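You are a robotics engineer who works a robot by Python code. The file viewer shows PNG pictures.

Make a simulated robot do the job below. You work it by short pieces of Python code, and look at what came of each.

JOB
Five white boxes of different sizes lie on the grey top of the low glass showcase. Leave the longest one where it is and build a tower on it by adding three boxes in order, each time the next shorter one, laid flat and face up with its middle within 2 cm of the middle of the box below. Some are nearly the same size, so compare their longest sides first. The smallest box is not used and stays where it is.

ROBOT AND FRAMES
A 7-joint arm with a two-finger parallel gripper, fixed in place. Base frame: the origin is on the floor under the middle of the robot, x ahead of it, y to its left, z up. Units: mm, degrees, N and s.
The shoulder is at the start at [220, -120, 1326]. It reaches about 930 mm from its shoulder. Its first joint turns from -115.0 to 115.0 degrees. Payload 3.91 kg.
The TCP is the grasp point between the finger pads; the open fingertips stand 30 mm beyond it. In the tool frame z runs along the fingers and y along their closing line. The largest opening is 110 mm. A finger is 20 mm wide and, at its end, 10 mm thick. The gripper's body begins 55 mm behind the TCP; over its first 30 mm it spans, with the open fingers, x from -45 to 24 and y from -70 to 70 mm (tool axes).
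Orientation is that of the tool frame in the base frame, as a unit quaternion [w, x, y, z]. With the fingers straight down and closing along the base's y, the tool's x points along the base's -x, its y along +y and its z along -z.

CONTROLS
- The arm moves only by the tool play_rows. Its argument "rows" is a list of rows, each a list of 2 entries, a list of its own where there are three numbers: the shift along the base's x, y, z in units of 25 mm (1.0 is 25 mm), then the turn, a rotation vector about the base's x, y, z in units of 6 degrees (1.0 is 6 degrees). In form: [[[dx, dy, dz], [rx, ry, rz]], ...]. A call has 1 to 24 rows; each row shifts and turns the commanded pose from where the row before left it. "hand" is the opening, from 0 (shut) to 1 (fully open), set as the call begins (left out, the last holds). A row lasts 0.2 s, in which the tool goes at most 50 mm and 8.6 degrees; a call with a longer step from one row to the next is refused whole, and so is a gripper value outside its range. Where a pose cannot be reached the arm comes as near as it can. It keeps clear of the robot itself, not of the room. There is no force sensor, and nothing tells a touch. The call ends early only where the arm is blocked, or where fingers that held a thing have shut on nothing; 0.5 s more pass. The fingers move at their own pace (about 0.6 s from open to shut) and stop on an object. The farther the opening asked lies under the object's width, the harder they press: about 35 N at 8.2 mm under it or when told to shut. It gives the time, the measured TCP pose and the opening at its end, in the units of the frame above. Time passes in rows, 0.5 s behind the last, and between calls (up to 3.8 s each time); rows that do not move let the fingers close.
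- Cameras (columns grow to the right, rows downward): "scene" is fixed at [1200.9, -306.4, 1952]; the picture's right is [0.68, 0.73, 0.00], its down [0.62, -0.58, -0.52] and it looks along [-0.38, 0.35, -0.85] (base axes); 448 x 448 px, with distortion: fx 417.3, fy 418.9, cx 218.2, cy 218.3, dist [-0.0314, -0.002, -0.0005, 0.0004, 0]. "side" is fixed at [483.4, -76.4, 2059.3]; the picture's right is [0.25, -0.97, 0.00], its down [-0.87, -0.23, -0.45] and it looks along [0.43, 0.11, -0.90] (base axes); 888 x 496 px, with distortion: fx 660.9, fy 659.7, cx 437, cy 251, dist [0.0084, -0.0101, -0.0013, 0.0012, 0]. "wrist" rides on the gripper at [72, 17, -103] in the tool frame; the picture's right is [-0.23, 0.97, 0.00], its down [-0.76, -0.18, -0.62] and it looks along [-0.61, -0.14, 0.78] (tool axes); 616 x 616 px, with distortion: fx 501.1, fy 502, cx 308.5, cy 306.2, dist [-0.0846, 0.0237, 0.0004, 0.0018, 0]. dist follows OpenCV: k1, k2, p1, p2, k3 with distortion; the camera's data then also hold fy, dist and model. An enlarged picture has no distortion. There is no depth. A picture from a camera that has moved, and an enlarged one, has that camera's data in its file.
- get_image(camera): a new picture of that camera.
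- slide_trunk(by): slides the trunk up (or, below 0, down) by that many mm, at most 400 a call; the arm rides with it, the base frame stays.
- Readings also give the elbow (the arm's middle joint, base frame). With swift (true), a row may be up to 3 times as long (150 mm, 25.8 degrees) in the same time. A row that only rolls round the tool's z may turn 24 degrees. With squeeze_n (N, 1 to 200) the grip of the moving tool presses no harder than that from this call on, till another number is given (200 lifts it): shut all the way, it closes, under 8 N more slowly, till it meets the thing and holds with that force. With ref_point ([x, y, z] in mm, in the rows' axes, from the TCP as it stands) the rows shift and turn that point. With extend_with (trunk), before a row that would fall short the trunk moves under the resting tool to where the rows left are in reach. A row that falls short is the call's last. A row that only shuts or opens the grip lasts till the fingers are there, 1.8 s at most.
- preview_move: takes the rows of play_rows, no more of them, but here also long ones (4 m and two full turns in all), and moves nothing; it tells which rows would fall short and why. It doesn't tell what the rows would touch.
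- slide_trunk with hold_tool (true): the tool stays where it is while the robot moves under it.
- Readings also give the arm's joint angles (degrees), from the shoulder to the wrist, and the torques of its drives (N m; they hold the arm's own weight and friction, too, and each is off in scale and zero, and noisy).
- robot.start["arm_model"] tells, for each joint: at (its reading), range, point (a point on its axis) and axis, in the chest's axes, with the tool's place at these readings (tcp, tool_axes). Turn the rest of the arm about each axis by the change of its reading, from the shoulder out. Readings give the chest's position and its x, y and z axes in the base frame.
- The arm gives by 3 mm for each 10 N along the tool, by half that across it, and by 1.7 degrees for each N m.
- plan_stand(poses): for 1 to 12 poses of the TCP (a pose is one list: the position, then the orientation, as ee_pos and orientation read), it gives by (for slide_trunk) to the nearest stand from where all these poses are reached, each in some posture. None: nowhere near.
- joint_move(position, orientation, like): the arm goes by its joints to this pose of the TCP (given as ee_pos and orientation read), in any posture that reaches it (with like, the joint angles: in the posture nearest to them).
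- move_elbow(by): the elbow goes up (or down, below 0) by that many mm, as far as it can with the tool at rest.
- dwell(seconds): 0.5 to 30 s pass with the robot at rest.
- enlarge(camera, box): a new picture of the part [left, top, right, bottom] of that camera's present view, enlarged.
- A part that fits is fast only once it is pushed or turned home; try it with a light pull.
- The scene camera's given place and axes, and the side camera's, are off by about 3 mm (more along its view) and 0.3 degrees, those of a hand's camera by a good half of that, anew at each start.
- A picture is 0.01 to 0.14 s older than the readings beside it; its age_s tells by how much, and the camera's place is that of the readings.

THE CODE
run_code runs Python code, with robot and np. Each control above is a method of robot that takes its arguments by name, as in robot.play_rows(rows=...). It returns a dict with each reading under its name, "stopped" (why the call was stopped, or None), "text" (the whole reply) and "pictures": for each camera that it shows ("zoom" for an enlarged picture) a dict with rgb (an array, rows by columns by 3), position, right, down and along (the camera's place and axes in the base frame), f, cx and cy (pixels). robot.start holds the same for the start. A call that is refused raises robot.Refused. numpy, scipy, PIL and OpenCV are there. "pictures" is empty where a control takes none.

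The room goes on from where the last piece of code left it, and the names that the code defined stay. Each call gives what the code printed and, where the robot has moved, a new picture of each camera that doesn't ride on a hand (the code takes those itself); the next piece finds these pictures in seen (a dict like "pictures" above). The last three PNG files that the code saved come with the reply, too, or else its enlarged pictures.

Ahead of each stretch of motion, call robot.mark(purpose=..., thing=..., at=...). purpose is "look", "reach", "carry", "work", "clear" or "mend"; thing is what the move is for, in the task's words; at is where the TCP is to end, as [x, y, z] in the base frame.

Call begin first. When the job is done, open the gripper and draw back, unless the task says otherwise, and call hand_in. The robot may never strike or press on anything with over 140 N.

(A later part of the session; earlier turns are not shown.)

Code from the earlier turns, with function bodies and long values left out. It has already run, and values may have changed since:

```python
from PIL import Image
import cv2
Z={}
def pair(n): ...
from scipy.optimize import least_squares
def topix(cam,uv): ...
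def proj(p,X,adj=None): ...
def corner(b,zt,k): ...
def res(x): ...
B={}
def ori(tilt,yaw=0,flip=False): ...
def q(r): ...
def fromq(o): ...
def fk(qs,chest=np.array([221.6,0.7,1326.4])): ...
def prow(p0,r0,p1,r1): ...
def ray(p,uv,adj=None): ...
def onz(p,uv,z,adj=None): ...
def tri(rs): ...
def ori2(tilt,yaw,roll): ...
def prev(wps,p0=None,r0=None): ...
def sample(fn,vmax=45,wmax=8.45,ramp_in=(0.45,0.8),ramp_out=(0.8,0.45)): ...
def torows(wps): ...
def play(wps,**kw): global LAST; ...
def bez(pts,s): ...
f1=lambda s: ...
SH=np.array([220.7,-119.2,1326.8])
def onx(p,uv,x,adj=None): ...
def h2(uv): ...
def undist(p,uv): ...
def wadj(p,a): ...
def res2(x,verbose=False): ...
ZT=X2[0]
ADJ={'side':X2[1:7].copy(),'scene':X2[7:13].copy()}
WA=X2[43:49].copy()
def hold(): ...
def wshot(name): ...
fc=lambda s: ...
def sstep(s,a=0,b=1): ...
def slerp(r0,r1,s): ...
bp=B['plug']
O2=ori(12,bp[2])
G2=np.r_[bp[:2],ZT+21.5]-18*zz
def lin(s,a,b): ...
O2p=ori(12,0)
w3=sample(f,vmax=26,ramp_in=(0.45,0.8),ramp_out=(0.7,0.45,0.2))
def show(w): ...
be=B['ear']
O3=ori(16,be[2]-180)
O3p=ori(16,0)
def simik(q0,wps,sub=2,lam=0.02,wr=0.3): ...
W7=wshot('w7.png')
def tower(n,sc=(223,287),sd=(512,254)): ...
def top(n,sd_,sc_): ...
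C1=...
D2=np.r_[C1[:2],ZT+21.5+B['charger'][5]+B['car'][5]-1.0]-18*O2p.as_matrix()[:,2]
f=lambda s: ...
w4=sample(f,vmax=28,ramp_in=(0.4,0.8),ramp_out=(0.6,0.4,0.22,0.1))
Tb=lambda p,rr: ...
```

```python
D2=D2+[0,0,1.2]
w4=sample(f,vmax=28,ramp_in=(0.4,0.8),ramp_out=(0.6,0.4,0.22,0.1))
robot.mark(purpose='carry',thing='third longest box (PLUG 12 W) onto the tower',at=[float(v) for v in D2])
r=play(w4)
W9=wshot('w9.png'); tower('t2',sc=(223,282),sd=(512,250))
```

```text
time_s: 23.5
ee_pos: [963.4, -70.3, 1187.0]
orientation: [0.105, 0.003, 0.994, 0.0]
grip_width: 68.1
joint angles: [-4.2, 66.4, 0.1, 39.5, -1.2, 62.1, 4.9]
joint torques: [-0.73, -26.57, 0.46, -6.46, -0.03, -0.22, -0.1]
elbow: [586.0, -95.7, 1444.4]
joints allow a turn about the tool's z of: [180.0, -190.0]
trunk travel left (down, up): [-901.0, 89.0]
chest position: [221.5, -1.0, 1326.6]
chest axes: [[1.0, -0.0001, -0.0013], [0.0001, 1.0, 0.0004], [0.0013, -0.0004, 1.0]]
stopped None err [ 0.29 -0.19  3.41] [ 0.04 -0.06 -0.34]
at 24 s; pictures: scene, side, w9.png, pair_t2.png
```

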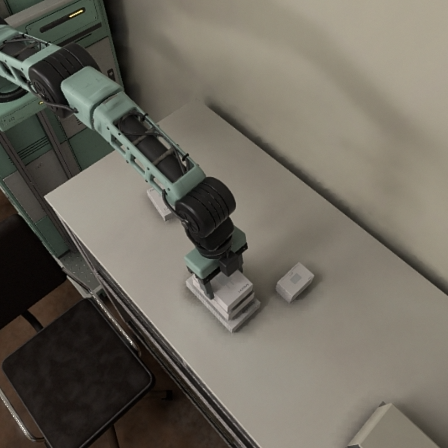

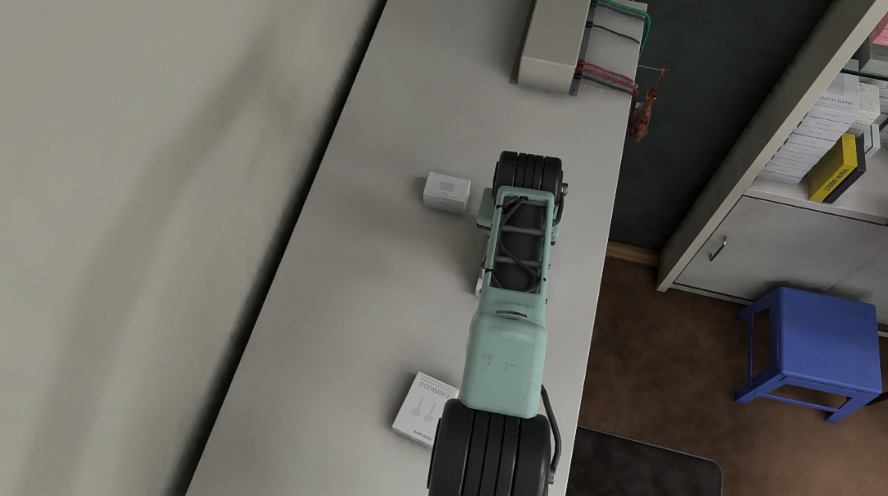

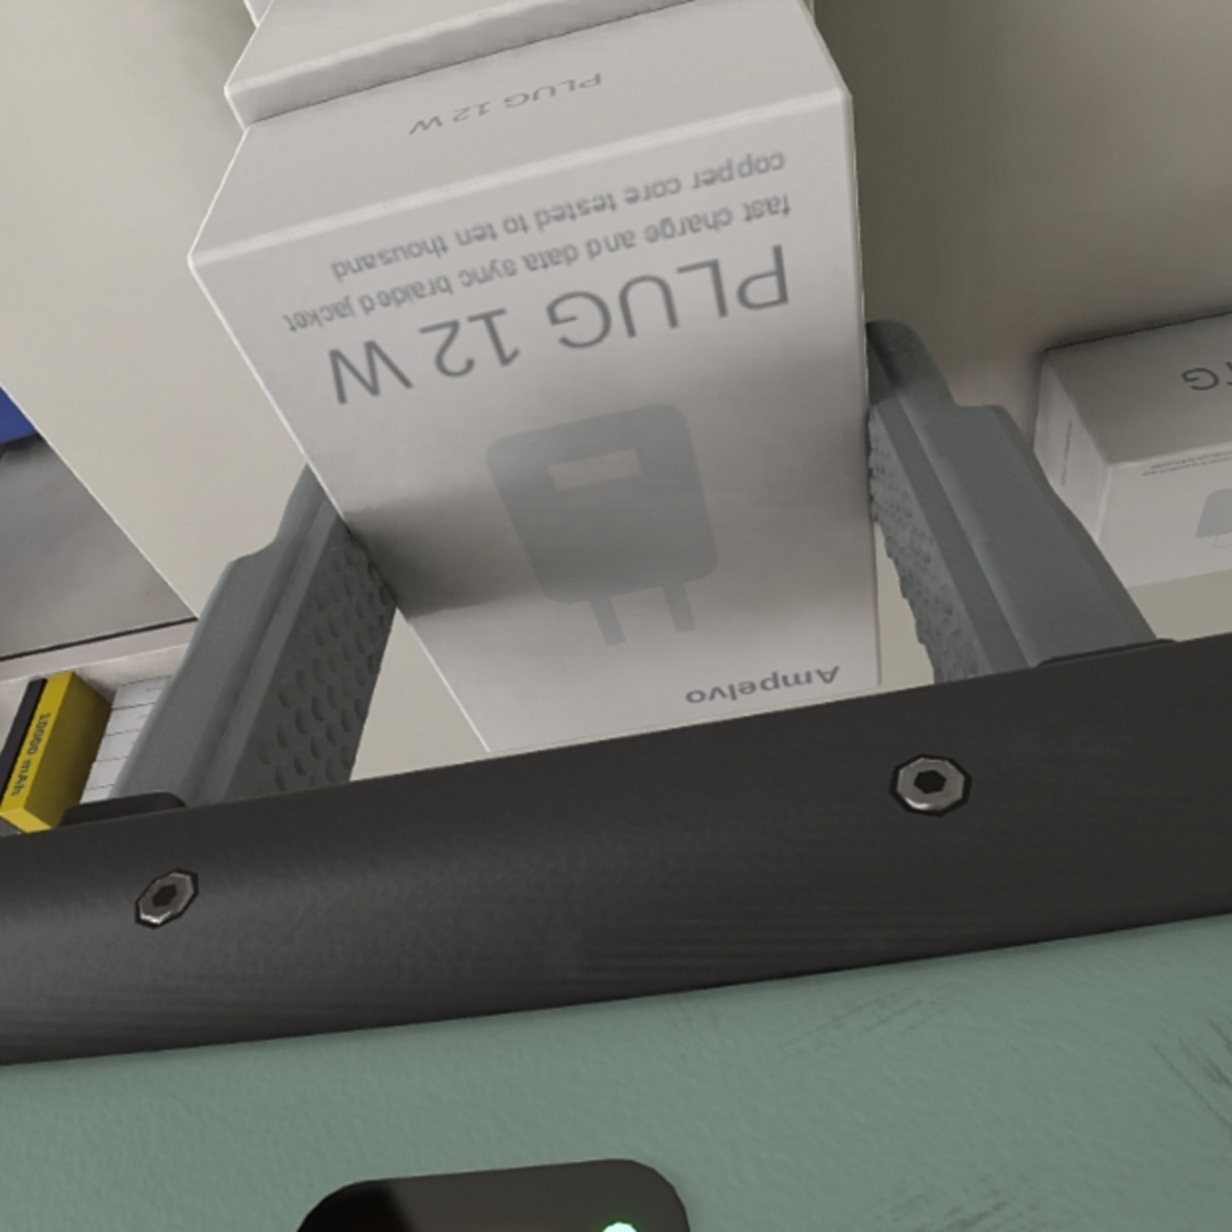

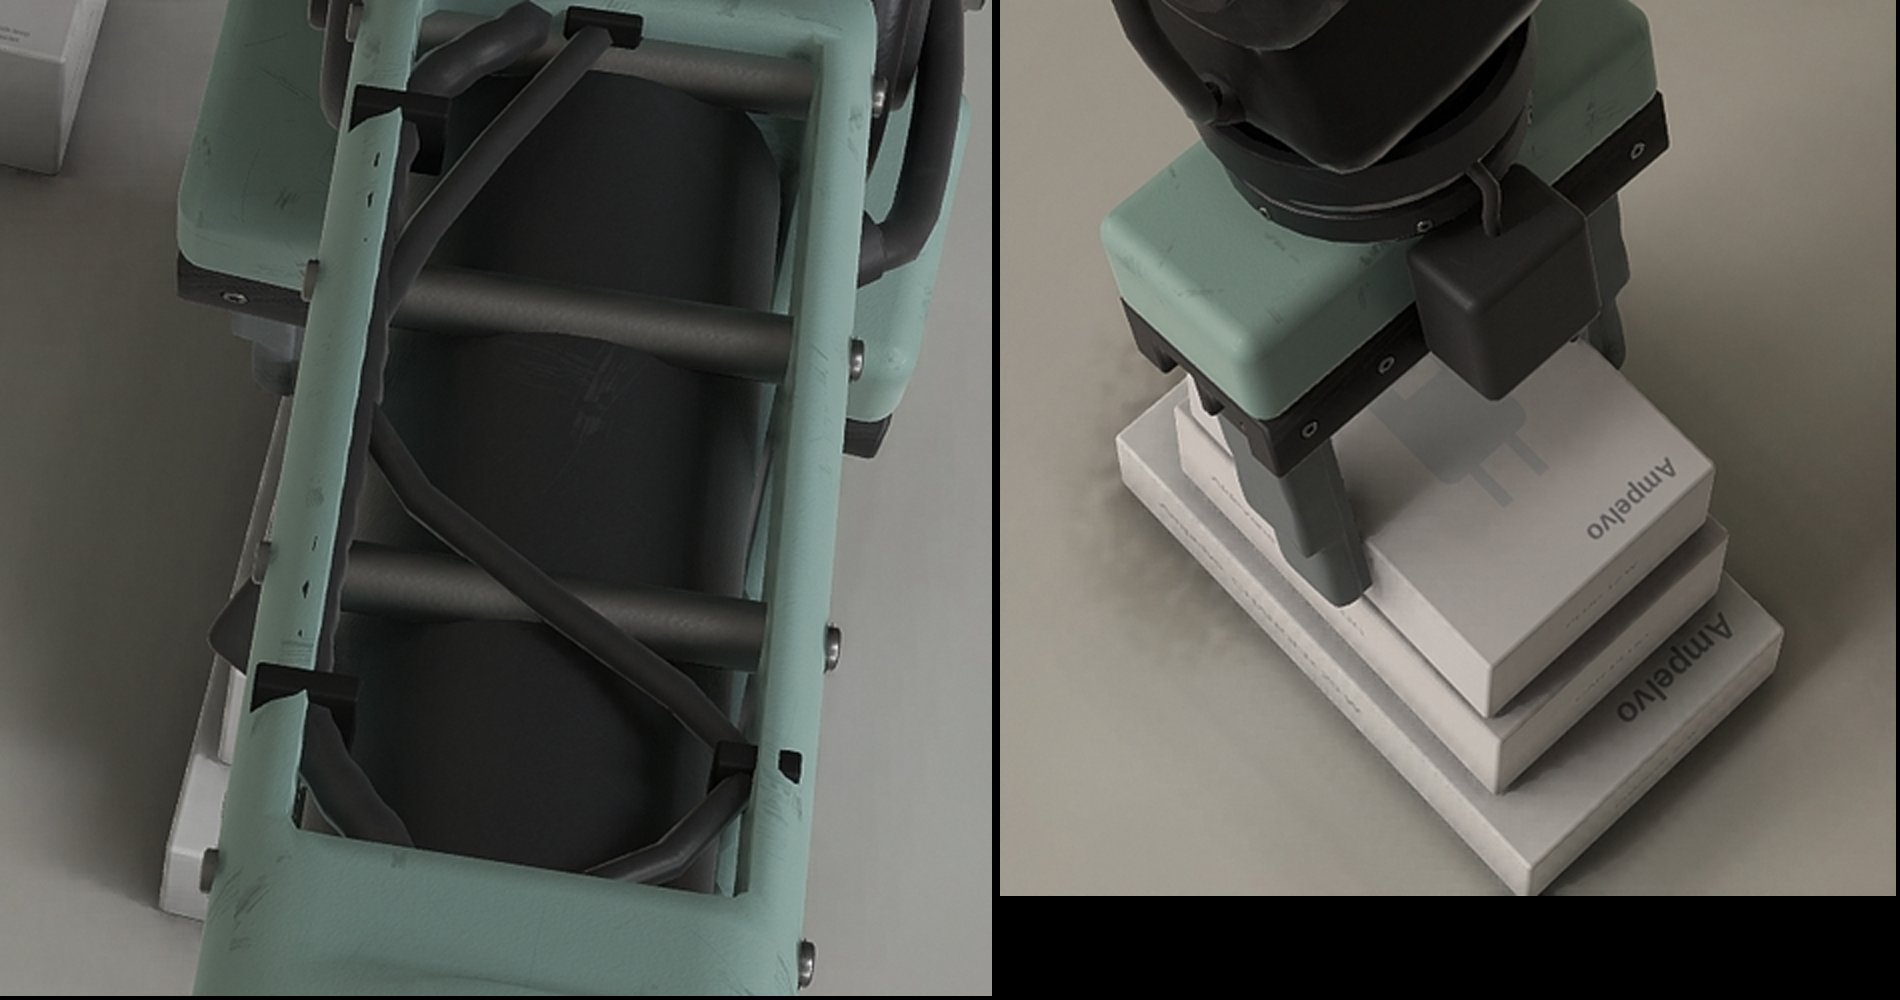

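```python
for nm,wuv,suv in (('plug bottom',(245,127),(1193,421)),('car top',(226,93),(1176,408))):
    print(nm,tri([ray(W9,h2(wuv),wadj(W9,WA)),ray(Z['scene','t2'],topix('scene',suv),ADJ['scene'])]))
e=robot.enlarge(camera='wrist',box=[85,0,205,120])['pictures']['zoom']
Image.fromarray(e['rgb']).save('gap.png')
print(fk(LAST['joint angles'])[0]-fk([-29.0,73.1,-20.3,39.3,8.9,74.1,112.2])[0])
```

```text
plug bottom (array([ 916.11, -104.45, 1142.15]), [np.float64(0.35711653211295713), np.float64(0.357116532113142)])
car top (array([ 911.23, -104.94, 1142.17]), [np.float64(0.0025707209599064433), np.float64(0.002570720959744988)])
[  94.56 -177.59   67.94]
at 24 s; pictures: gap.png
```

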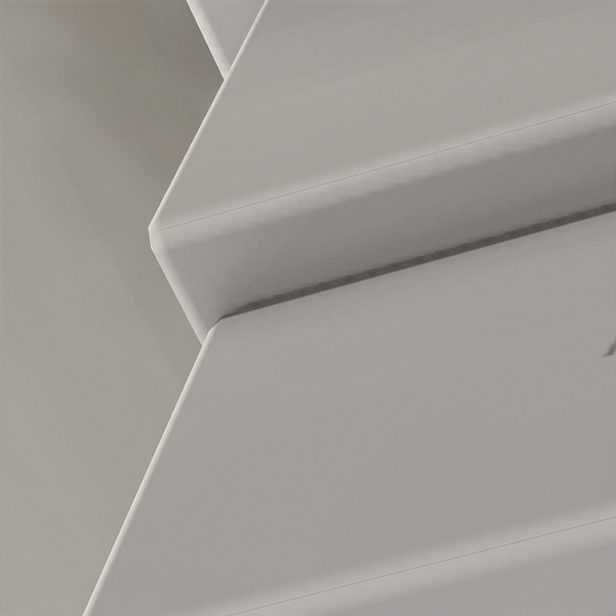

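```python
U2=D2+[-22,0,44]
robot.mark(purpose='clear',thing='third longest box (PLUG 12 W)',at=[float(v) for v in U2])
r=play(hold()+[(D2+(U2-D2)*np.array([s*s,0,s]),O2p) for s in (0.25,0.7,1)],hand=1.0)
G3=np.r_[be[:2],ZT+17]-21*O3.as_matrix()[:,2]
f=lambda s:(bez([U2,U2+[-90,10,15],G3+[30,-8,115],G3+[0,0,85],G3+[0,0,55],G3],s),slerp(O2p,O3,sstep(s,0,0.7)))
w5=sample(f,vmax=38,ramp_in=(0.4,0.8),ramp_out=(0.75,0.5,0.3,0.12))
show(w5); print(len(w5),robot.preview_move(rows=torows(w5))['text'])
print(simik(LAST['joint angles'],w5)[::3])
```

```text
time_s: 25.2
ee_pos: [941.7, -70.9, 1230.7]
orientation: [0.103, -0.001, 0.995, 0.0]
grip_width: 110.1
joint angles: [-4.1, 58.2, 0.2, 48.9, -1.2, 60.9, 4.6]
joint torques: [-1.2, -25.92, 0.2, -7.24, -0.11, -0.15, 0.02]
elbow: [565.6, -94.0, 1494.6]
joints allow a turn about the tool's z of: [180.0, -190.0]
trunk travel left (down, up): [-901.0, 89.0]
chest position: [221.5, -0.9, 1326.5]
chest axes: [[1.0, 0.0, -0.0013], [0.0, 1.0, 0.0004], [0.0013, -0.0004, 1.0]]
stopped None err [ 0.59 -0.79  3.11] [-0.01  0.18  0.11]
[ 926.42  -68.13 1229.72] 673 [ 0.21 -0.   -0.98] low tip [ 922.96   -6.12 1198.3 ]
[ 897.14  -62.59 1232.4 ] 644 [ 0.21 -0.   -0.98] low tip [ 894.2    -0.57 1200.95]
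[ 860.78  -53.82 1233.35] 609 [ 0.22 -0.01 -0.98] low tip [ 859.06    8.22 1201.85]
[ 824.77  -43.79 1231.86] 573 [ 0.23 -0.01 -0.97] low tip [ 824.78   18.24 1200.3 ]
[ 789.2   -33.   1227.65] 537 [ 0.24 -0.02 -0.97] low tip [ 791.4    28.97 1196.04]
[ 754.4   -21.84 1219.71] 502 [ 0.25 -0.03 -0.97] low tip [ 759.25   39.96 1188.07]
[ 721.71  -11.03 1205.33] 468 [ 0.26 -0.04 -0.96] low tip [ 729.44   50.49 1173.7 ]
[ 697.53   -3.   1178.66] 442 [ 0.27 -0.05 -0.96] low tip [ 685.61  -63.86 1147.07]
[ 691.09   -0.95 1151.58] 435 [ 0.27 -0.05 -0.96] low tip [ 679.17  -61.81 1119.98]
[ 690.25   -0.7  1132.89] 433 [ 0.27 -0.05 -0.96] low tip [ 678.33  -61.56 1101.3 ]
[ 690.19   -0.68 1121.67] 433 [ 0.27 -0.05 -0.96] low tip [ 678.26  -61.54 1090.07]
[ 690.18   -0.68 1117.18] 433 [ 0.27 -0.05 -0.96] low tip [ 678.26  -61.54 1085.58]
12 every row is in reach
[[ -4.38  54.85   0.13  55.28  -1.22  57.94   5.05]
 [ -9.21  38.24  -1.83  87.55  -1.99  41.42  11.95]
 [-21.14  28.84  -8.15 111.69  -4.93  25.55  27.3 ]
 [-26.04  34.92 -10.78 118.9   -5.6   12.54  33.08]]
at 25 s; pictures: scene, side
```

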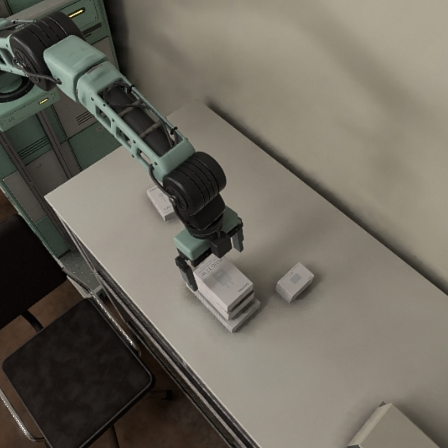

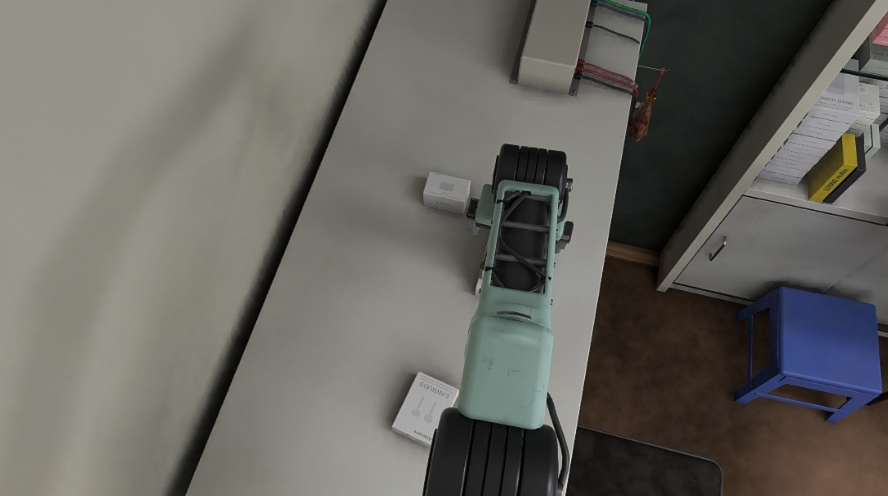

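```python
robot.mark(purpose='reach',thing='fourth longest box (EARBUDS)',at=[float(v) for v in G3])
r=play(w5)
W10=wshot('w10.png'); tower('t3',sc=(223,285),sd=(512,254))
for k in ('TL','TR','BR','BL','bTL','bTR'): print(k,proj(W10,corner(be,ZT,k),wadj(W10,WA))*2)
```

```text
time_s: 27.9
ee_pos: [687.1, -1.2, 1117.5]
orientation: [0.138, 0.084, 0.987, -0.011]
grip_width: 110.1
joint angles: [-26.3, 37.2, -11.0, 119.3, -4.8, 9.9, 32.8]
joint torques: [-1.42, -18.26, -1.01, -3.53, -0.06, -0.31, 0.04]
elbow: [458.5, -12.2, 1611.7]
joints allow a turn about the tool's z of: [210.0, -270.0]
trunk travel left (down, up): [-901.0, 89.0]
chest position: [221.1, -0.7, 1326.6]
chest axes: [[1.0, 0.0, -0.001], [0.0, 1.0, 0.0002], [0.001, -0.0002, 1.0]]
stopped None err [-3.08 -0.52  0.32] [0.1  0.07 0.13]
TL [240.57 303.35]
TR [834.83 158.31]
BR [858.99 636.2 ]
BL [496.05 700.28]
bTL [270.51 182.19]
bTR [794.59  45.2 ]
at 28 s; pictures: scene, side, w10.png, pair_t3.png
```

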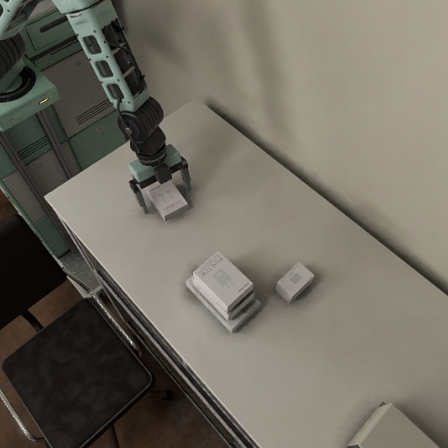

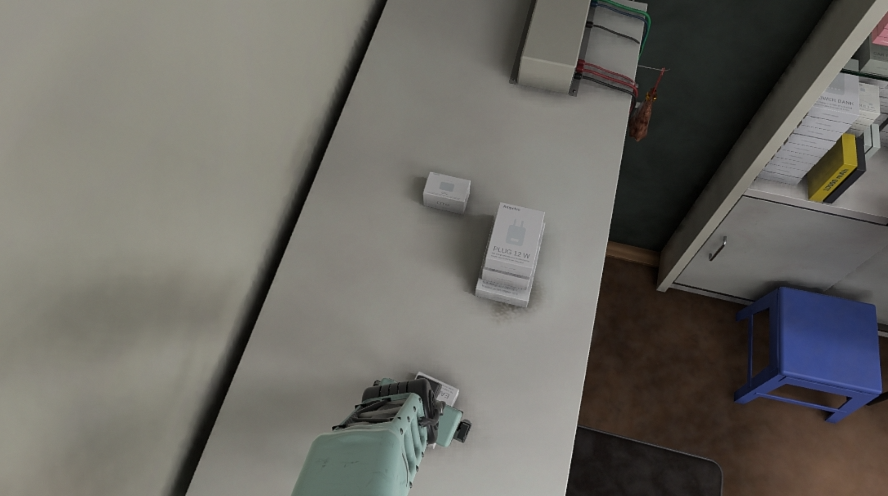

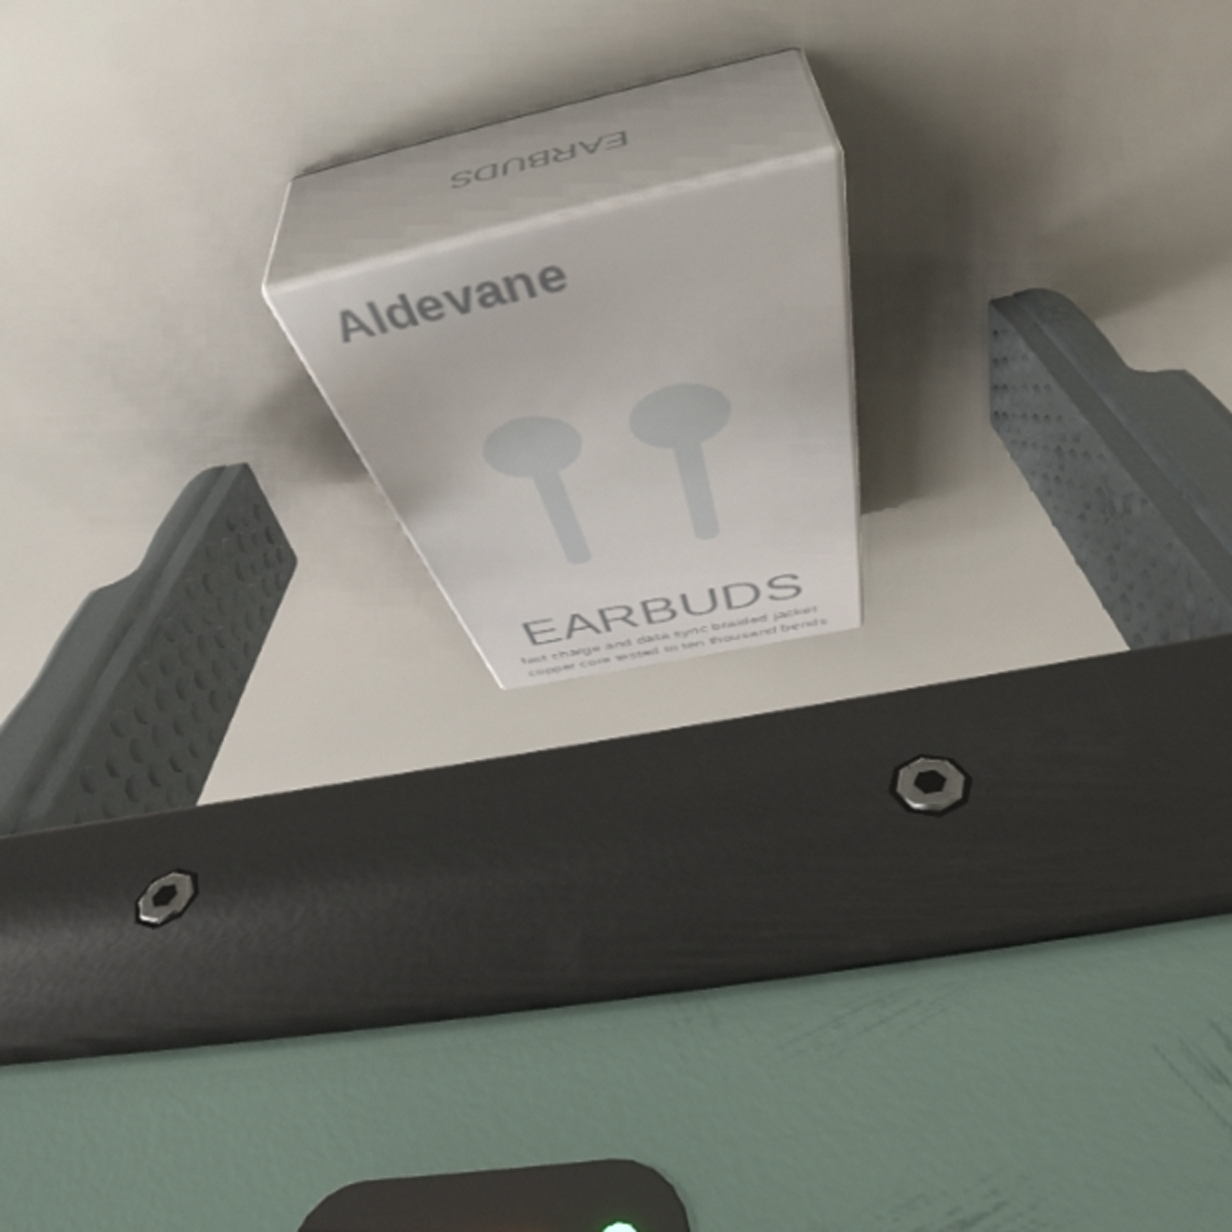

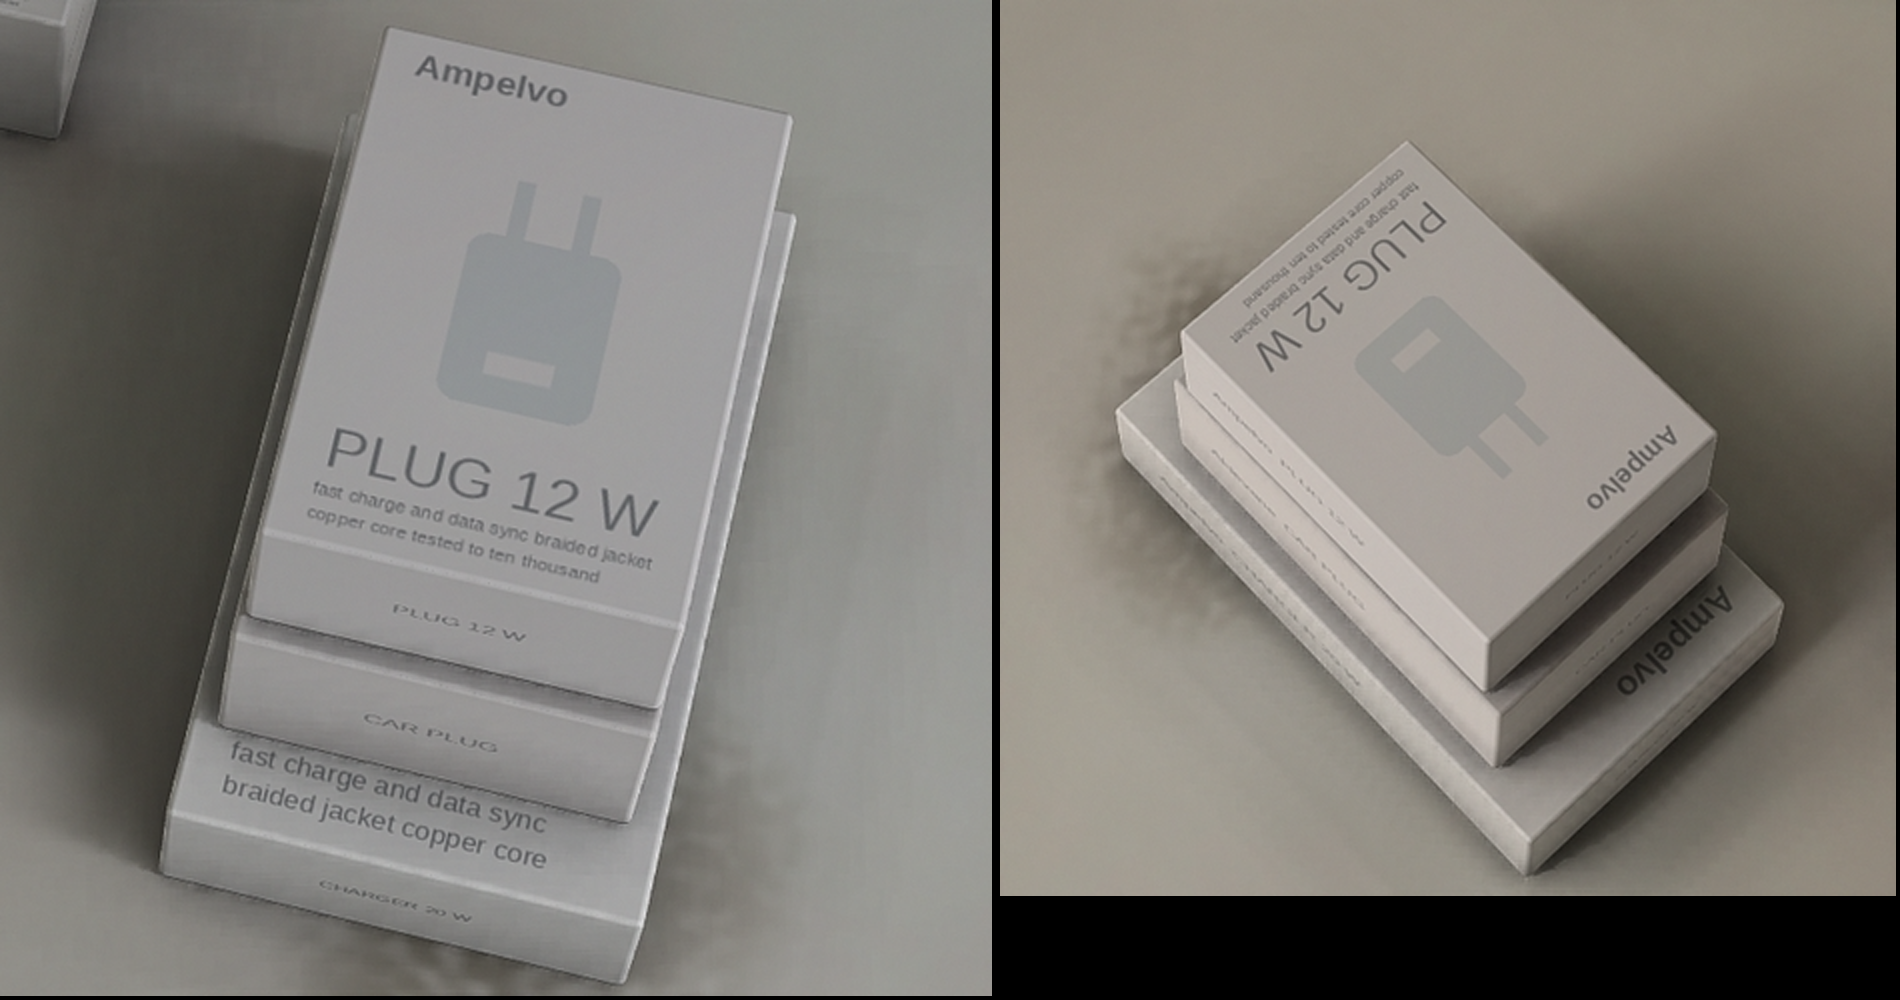

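```python
POSE10=(np.array(LAST['ee_pos']),fromq(LAST['orientation']))
def inhand(W,b,d,ee):
    fr=lambda t:np.concatenate([proj(W,corner(b,ZT,k)+t,wadj(W,WA))-undist(W,h2(uv)) for k,uv in d.items()])
    s=least_squares(fr,np.zeros(3)); print('shift',s.x,'rms',np.sqrt(np.mean(s.fun**2)))
    return np.r_[b[:2],ZT]+s.x-ee
oe=inhand(W10,be,dict(TL=(262,291),TR=(842,148),BR=(862,625),BL=(503,690),bTL=(291,177),bTR=(801,47)),POSE10[0])
op=inhand(W7,bp,dict(BR=(184,268),BL=(858,92),TL=(886,688),TR=(486,755),bBR=(247,125)),np.array([868.1,109.1,1119.2]))
oe=(O3p*O3.inv()).apply(oe); op=(O2p*O2.inv()).apply(op); print(oe,op)
C2=top('t3',dict(TL=(386,25),TR=(793,116),BR=(684,627),BL=(260,530)),dict(TL=(1717,434),TR=(1489,642),BR=(1181,331),BL=(1409,140)))
D3=D2+op-oe+[0,0,C2[2]-C1[2]-0.6]
print('D3',D3,'plain',np.r_[C2[:2],ZT+17+B['charger'][5]+B['car'][5]+bp[5]]-21*O3p.as_matrix()[:,2])
r=play(hold(),hand=0.0)
W11=wshot('w11.png')
f=lambda s:(bez([G3,G3+[0,0,85],G3+[60,-15,150],D3+[-70,18,50],D3+[0,0,45],D3+[0,0,38],D3],s),slerp(O3,O3p,sstep(s,0.05,0.7)))
w6=sample(f,vmax=34,ramp_in=(0.35,0.75),ramp_out=(0.75,0.5,0.32,0.18,0.08))
for p,rr in w6: print(p,round(np.linalg.norm(p-205*rr.as_matrix()[:,2]-SH)),'front x',round(p[0]+oe[0]+48),'bottom',round(p[2]+oe[2],1))
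print(len(w6),robot.preview_move(rows=torows(w6))['text'])
```

```text
shift [-0.28  1.54 -1.96] rms 0.6409431163717467
shift [ 1.62  1.9  -0.34] rms 1.041411980032302
[  8.2    2.51 -39.47] [  0.99   2.22 -39.56]
{'TL': array([1015.18,  -34.91, 1179.07]), 'TR': array([1015.15, -104.93, 1179.3 ]), 'BR': array([ 916.28, -105.44, 1179.95]), 'BL': array([ 916.11,  -35.3 , 1179.49])}
centre [ 965.68  -70.15 1179.45]
D3 [ 955.89  -70.4  1216.41] plain [ 959.89  -70.15 1214.34]
time_s: 29.8
ee_pos: [687.4, -1.4, 1118.0]
orientation: [0.137, 0.084, 0.987, -0.012]
grip_width: 63.3
joint angles: [-26.2, 37.1, -10.9, 119.2, -4.7, 10.1, 32.8]
joint torques: [-0.91, -18.44, -0.63, -3.73, -0.09, -0.21, -0.03]
elbow: [457.3, -11.7, 1607.8]
joints allow a turn about the tool's z of: [210.0, -270.0]
trunk travel left (down, up): [-901.0, 89.0]
chest position: [221.2, -0.8, 1326.6]
chest axes: [[1.0, 0.0, -0.001], [0.0, 1.0, 0.0003], [0.001, -0.0003, 1.0]]
stopped None err [-2.78 -0.72  0.82] [-0.01  0.2   0.11]
[ 690.61   -0.79 1128.07] 434 front x 747 bottom 1088.6
[ 694.62   -1.8  1151.04] 438 front x 751 bottom 1111.6
[ 706.99   -4.99 1179.34] 451 front x 763 bottom 1139.9
[ 726.44  -10.04 1203.05] 471 front x 783 bottom 1163.6
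[ 750.69  -16.38 1221.48] 495 front x 807 bottom 1182.0
[ 777.71  -23.48 1235.22] 522 front x 834 bottom 1195.8
[ 806.25  -31.   1245.16] 550 front x 862 bottom 1205.7
[ 835.64  -38.75 1251.99] 578 front x 892 bottom 1212.5
[ 865.5   -46.63 1256.08] 606 front x 922 bottom 1216.6
[ 895.6   -54.57 1257.43] 635 front x 952 bottom 1218.0
[ 925.61  -62.47 1254.98] 663 front x 982 bottom 1215.5
[ 946.72  -68.01 1247.16] 682 front x 1003 bottom 1207.7
[ 954.77  -70.11 1234.41] 687 front x 1011 bottom 1194.9
[ 955.82  -70.38 1224.52] 687 front x 1012 bottom 1185.0
[ 955.89  -70.4  1218.91] 686 front x 1012 bottom 1179.4
[ 955.89  -70.4  1216.41] 686 front x 1012 bottom 1176.9
16 every row is in reach
at 30 s; pictures: scene, side, w11.png
```

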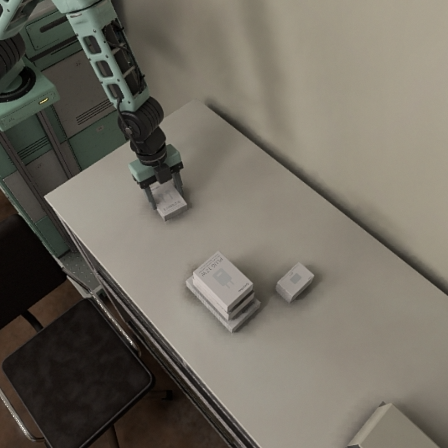

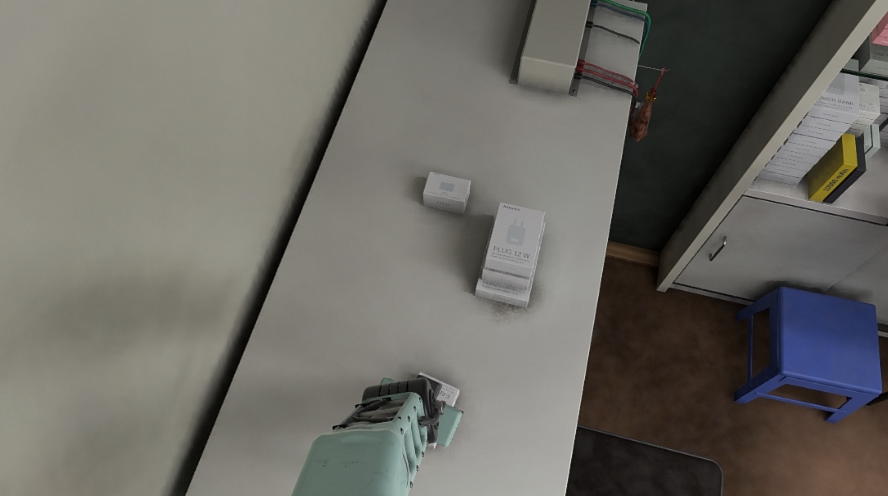

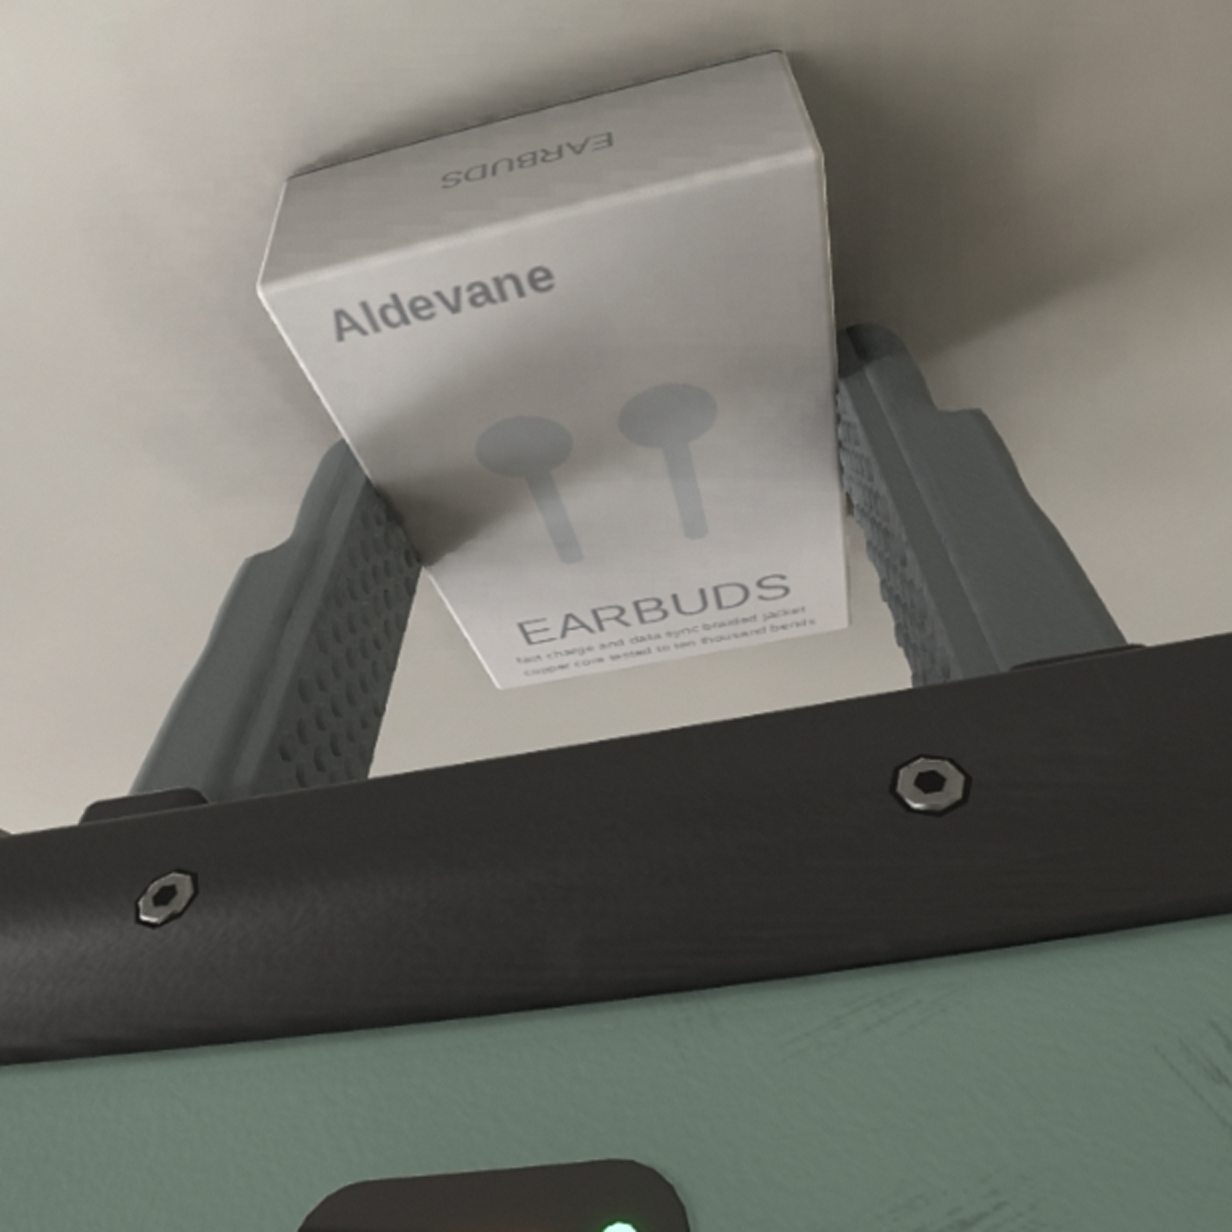

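```python
robot.mark(purpose='carry',thing='fourth longest box (EARBUDS) onto the tower',at=[float(v) for v in D3])
r=play(w6)
W12=wshot('w12.png')
S12=robot.enlarge(camera='scene',box=[173,228,273,328])['pictures']['zoom']
Image.fromarray(cv2.resize(S12['rgb'],None,fx=2,fy=2,interpolation=cv2.INTER_CUBIC)).save('s12.png')
```

```text
time_s: 33.3
ee_pos: [955.3, -70.8, 1218.9]
orientation: [0.138, 0.0, 0.99, 0.002]
grip_width: 63.3
joint angles: [-4.2, 58.9, 0.0, 50.1, -1.1, 55.1, 4.6]
joint torques: [-0.41, -22.38, 0.19, -5.08, -0.19, -0.21, -0.04]
elbow: [563.5, -92.0, 1492.1]
joints allow a turn about the tool's z of: [190.0, -190.0]
trunk travel left (down, up): [-901.0, 89.0]
chest position: [221.3, -0.9, 1326.7]
chest axes: [[1.0, 0.0, -0.0011], [0.0, 1.0, 0.0004], [0.0011, -0.0004, 1.0]]
stopped None err [-0.59 -0.4   2.49] [0.23 0.13 0.03]
at 33 s; pictures: scene, side, w12.png, s12.png
```

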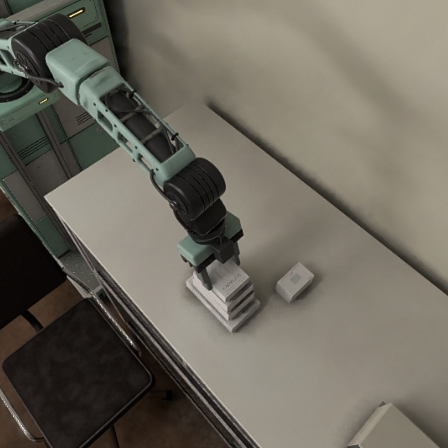

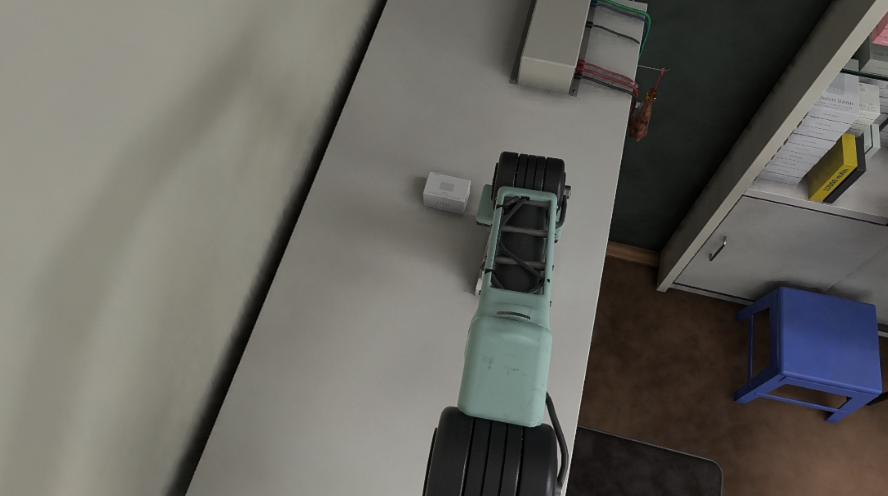

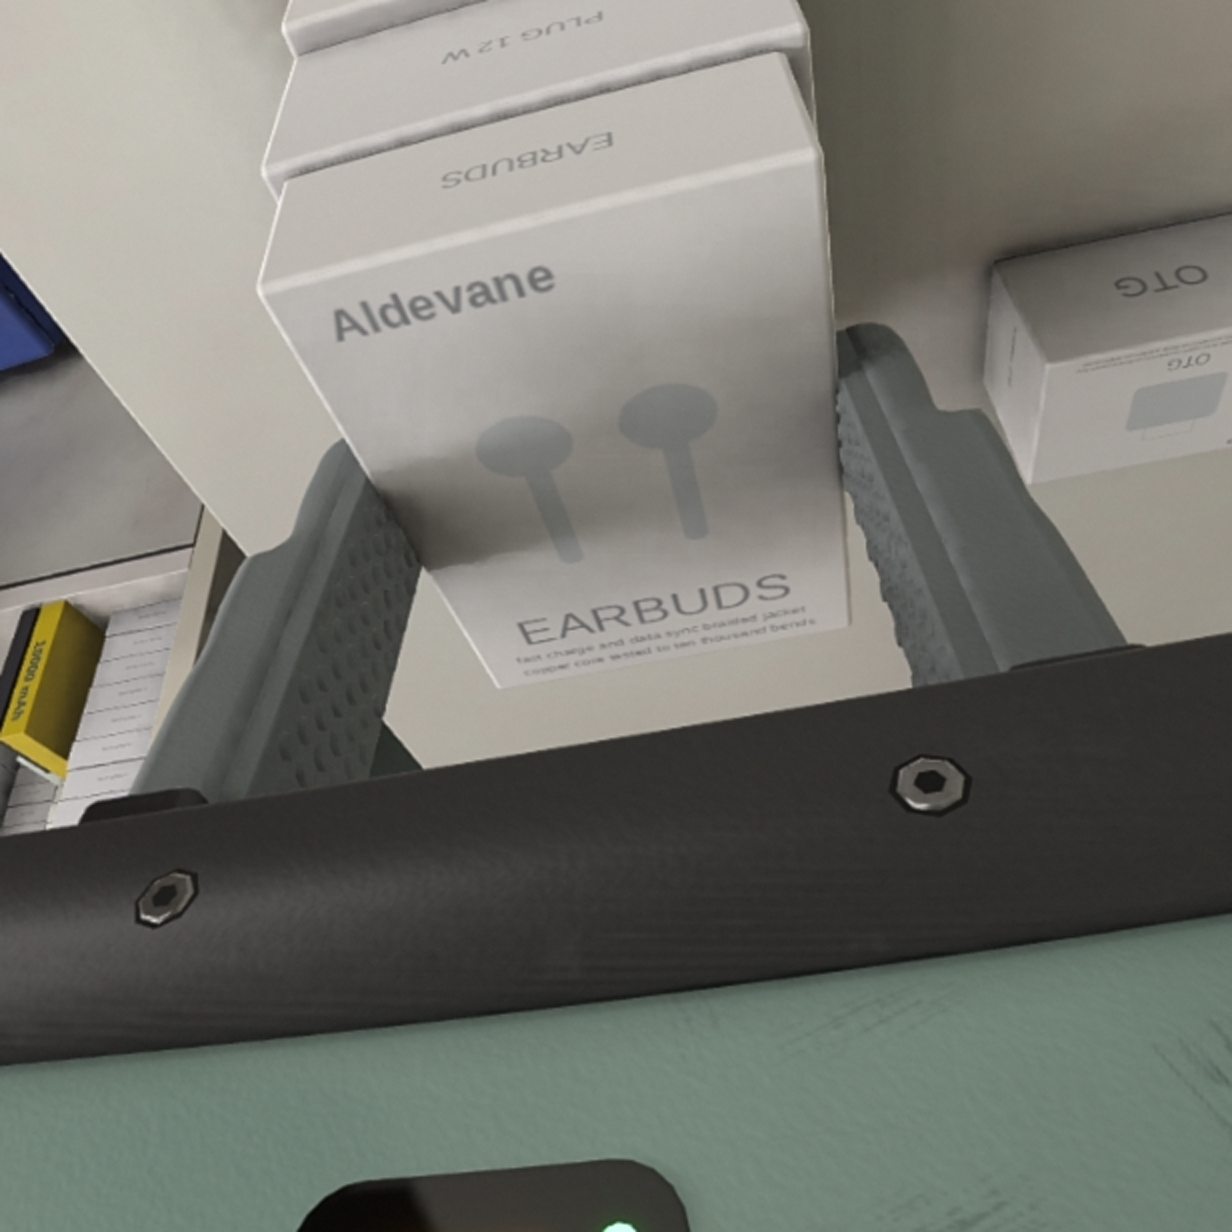

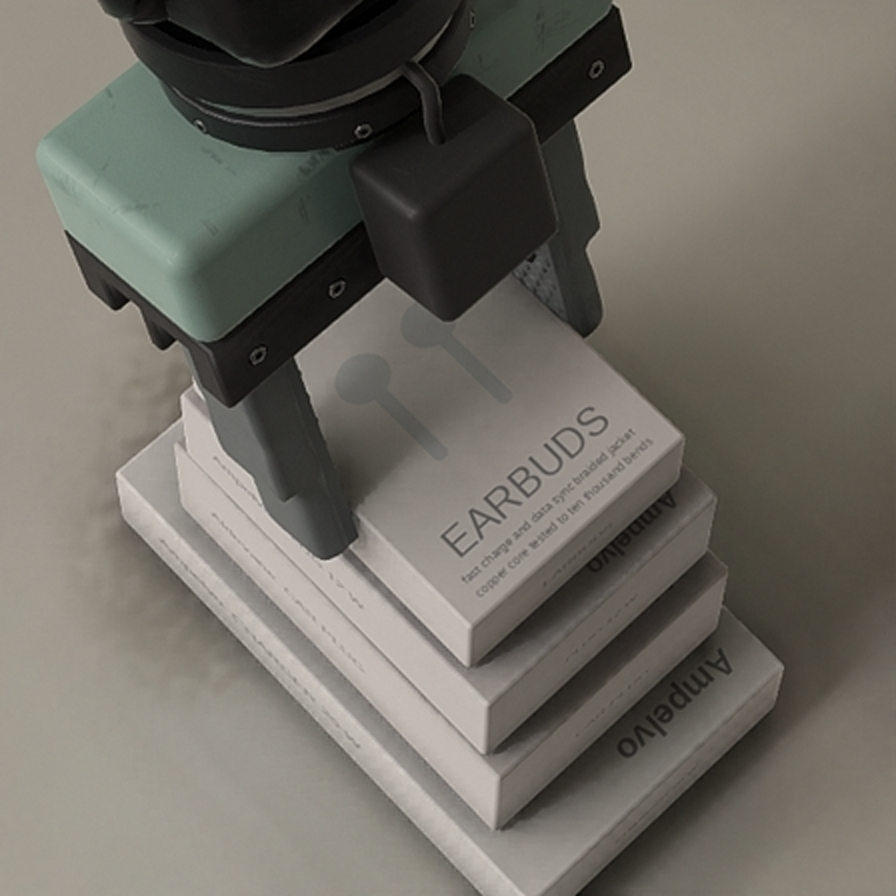

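```python
U3=np.array([780,-70.4,1315.])
f=lambda s:(bez([D3,D3+[-5,0,70],U3+[90,0,-5],U3],s),O3p)
w7=hold()+sample(f,vmax=36,ramp_in=(0.35,0.75),ramp_out=(0.7,0.3))
t=robot.preview_move(rows=torows(w7))['text']; print(t)
if t.startswith('every'):
    robot.mark(purpose='clear',thing='the finished tower',at=[float(v) for v in U3])
    r=play(w7,hand=1.0)
    W13=wshot('w13.png'); tower('t4',sc=(223,284),sd=(512,250))
```

```text
every row is in reach
time_s: 36.3
ee_pos: [777.5, -70.8, 1315.4]
orientation: [0.14, -0.001, 0.99, 0.001]
grip_width: 110.0
joint angles: [-6.1, 24.7, -0.6, 96.7, -1.9, 42.6, 6.7]
joint torques: [-0.81, -17.36, 0.13, -6.97, -0.05, -0.2, -0.12]
elbow: [413.2, -99.6, 1657.0]
joints allow a turn about the tool's z of: [210.0, -220.0]
trunk travel left (down, up): [-901.0, 89.0]
chest position: [221.1, -1.0, 1326.6]
chest axes: [[1.0, 0.0, -0.001], [0.0, 1.0, 0.0004], [0.001, -0.0004, 1.0]]
stopped None err [-2.5 -0.4  0.4] [ 0.1  -0.1   0.13]
at 36 s; pictures: scene, side, w13.png, pair_t4.png
```

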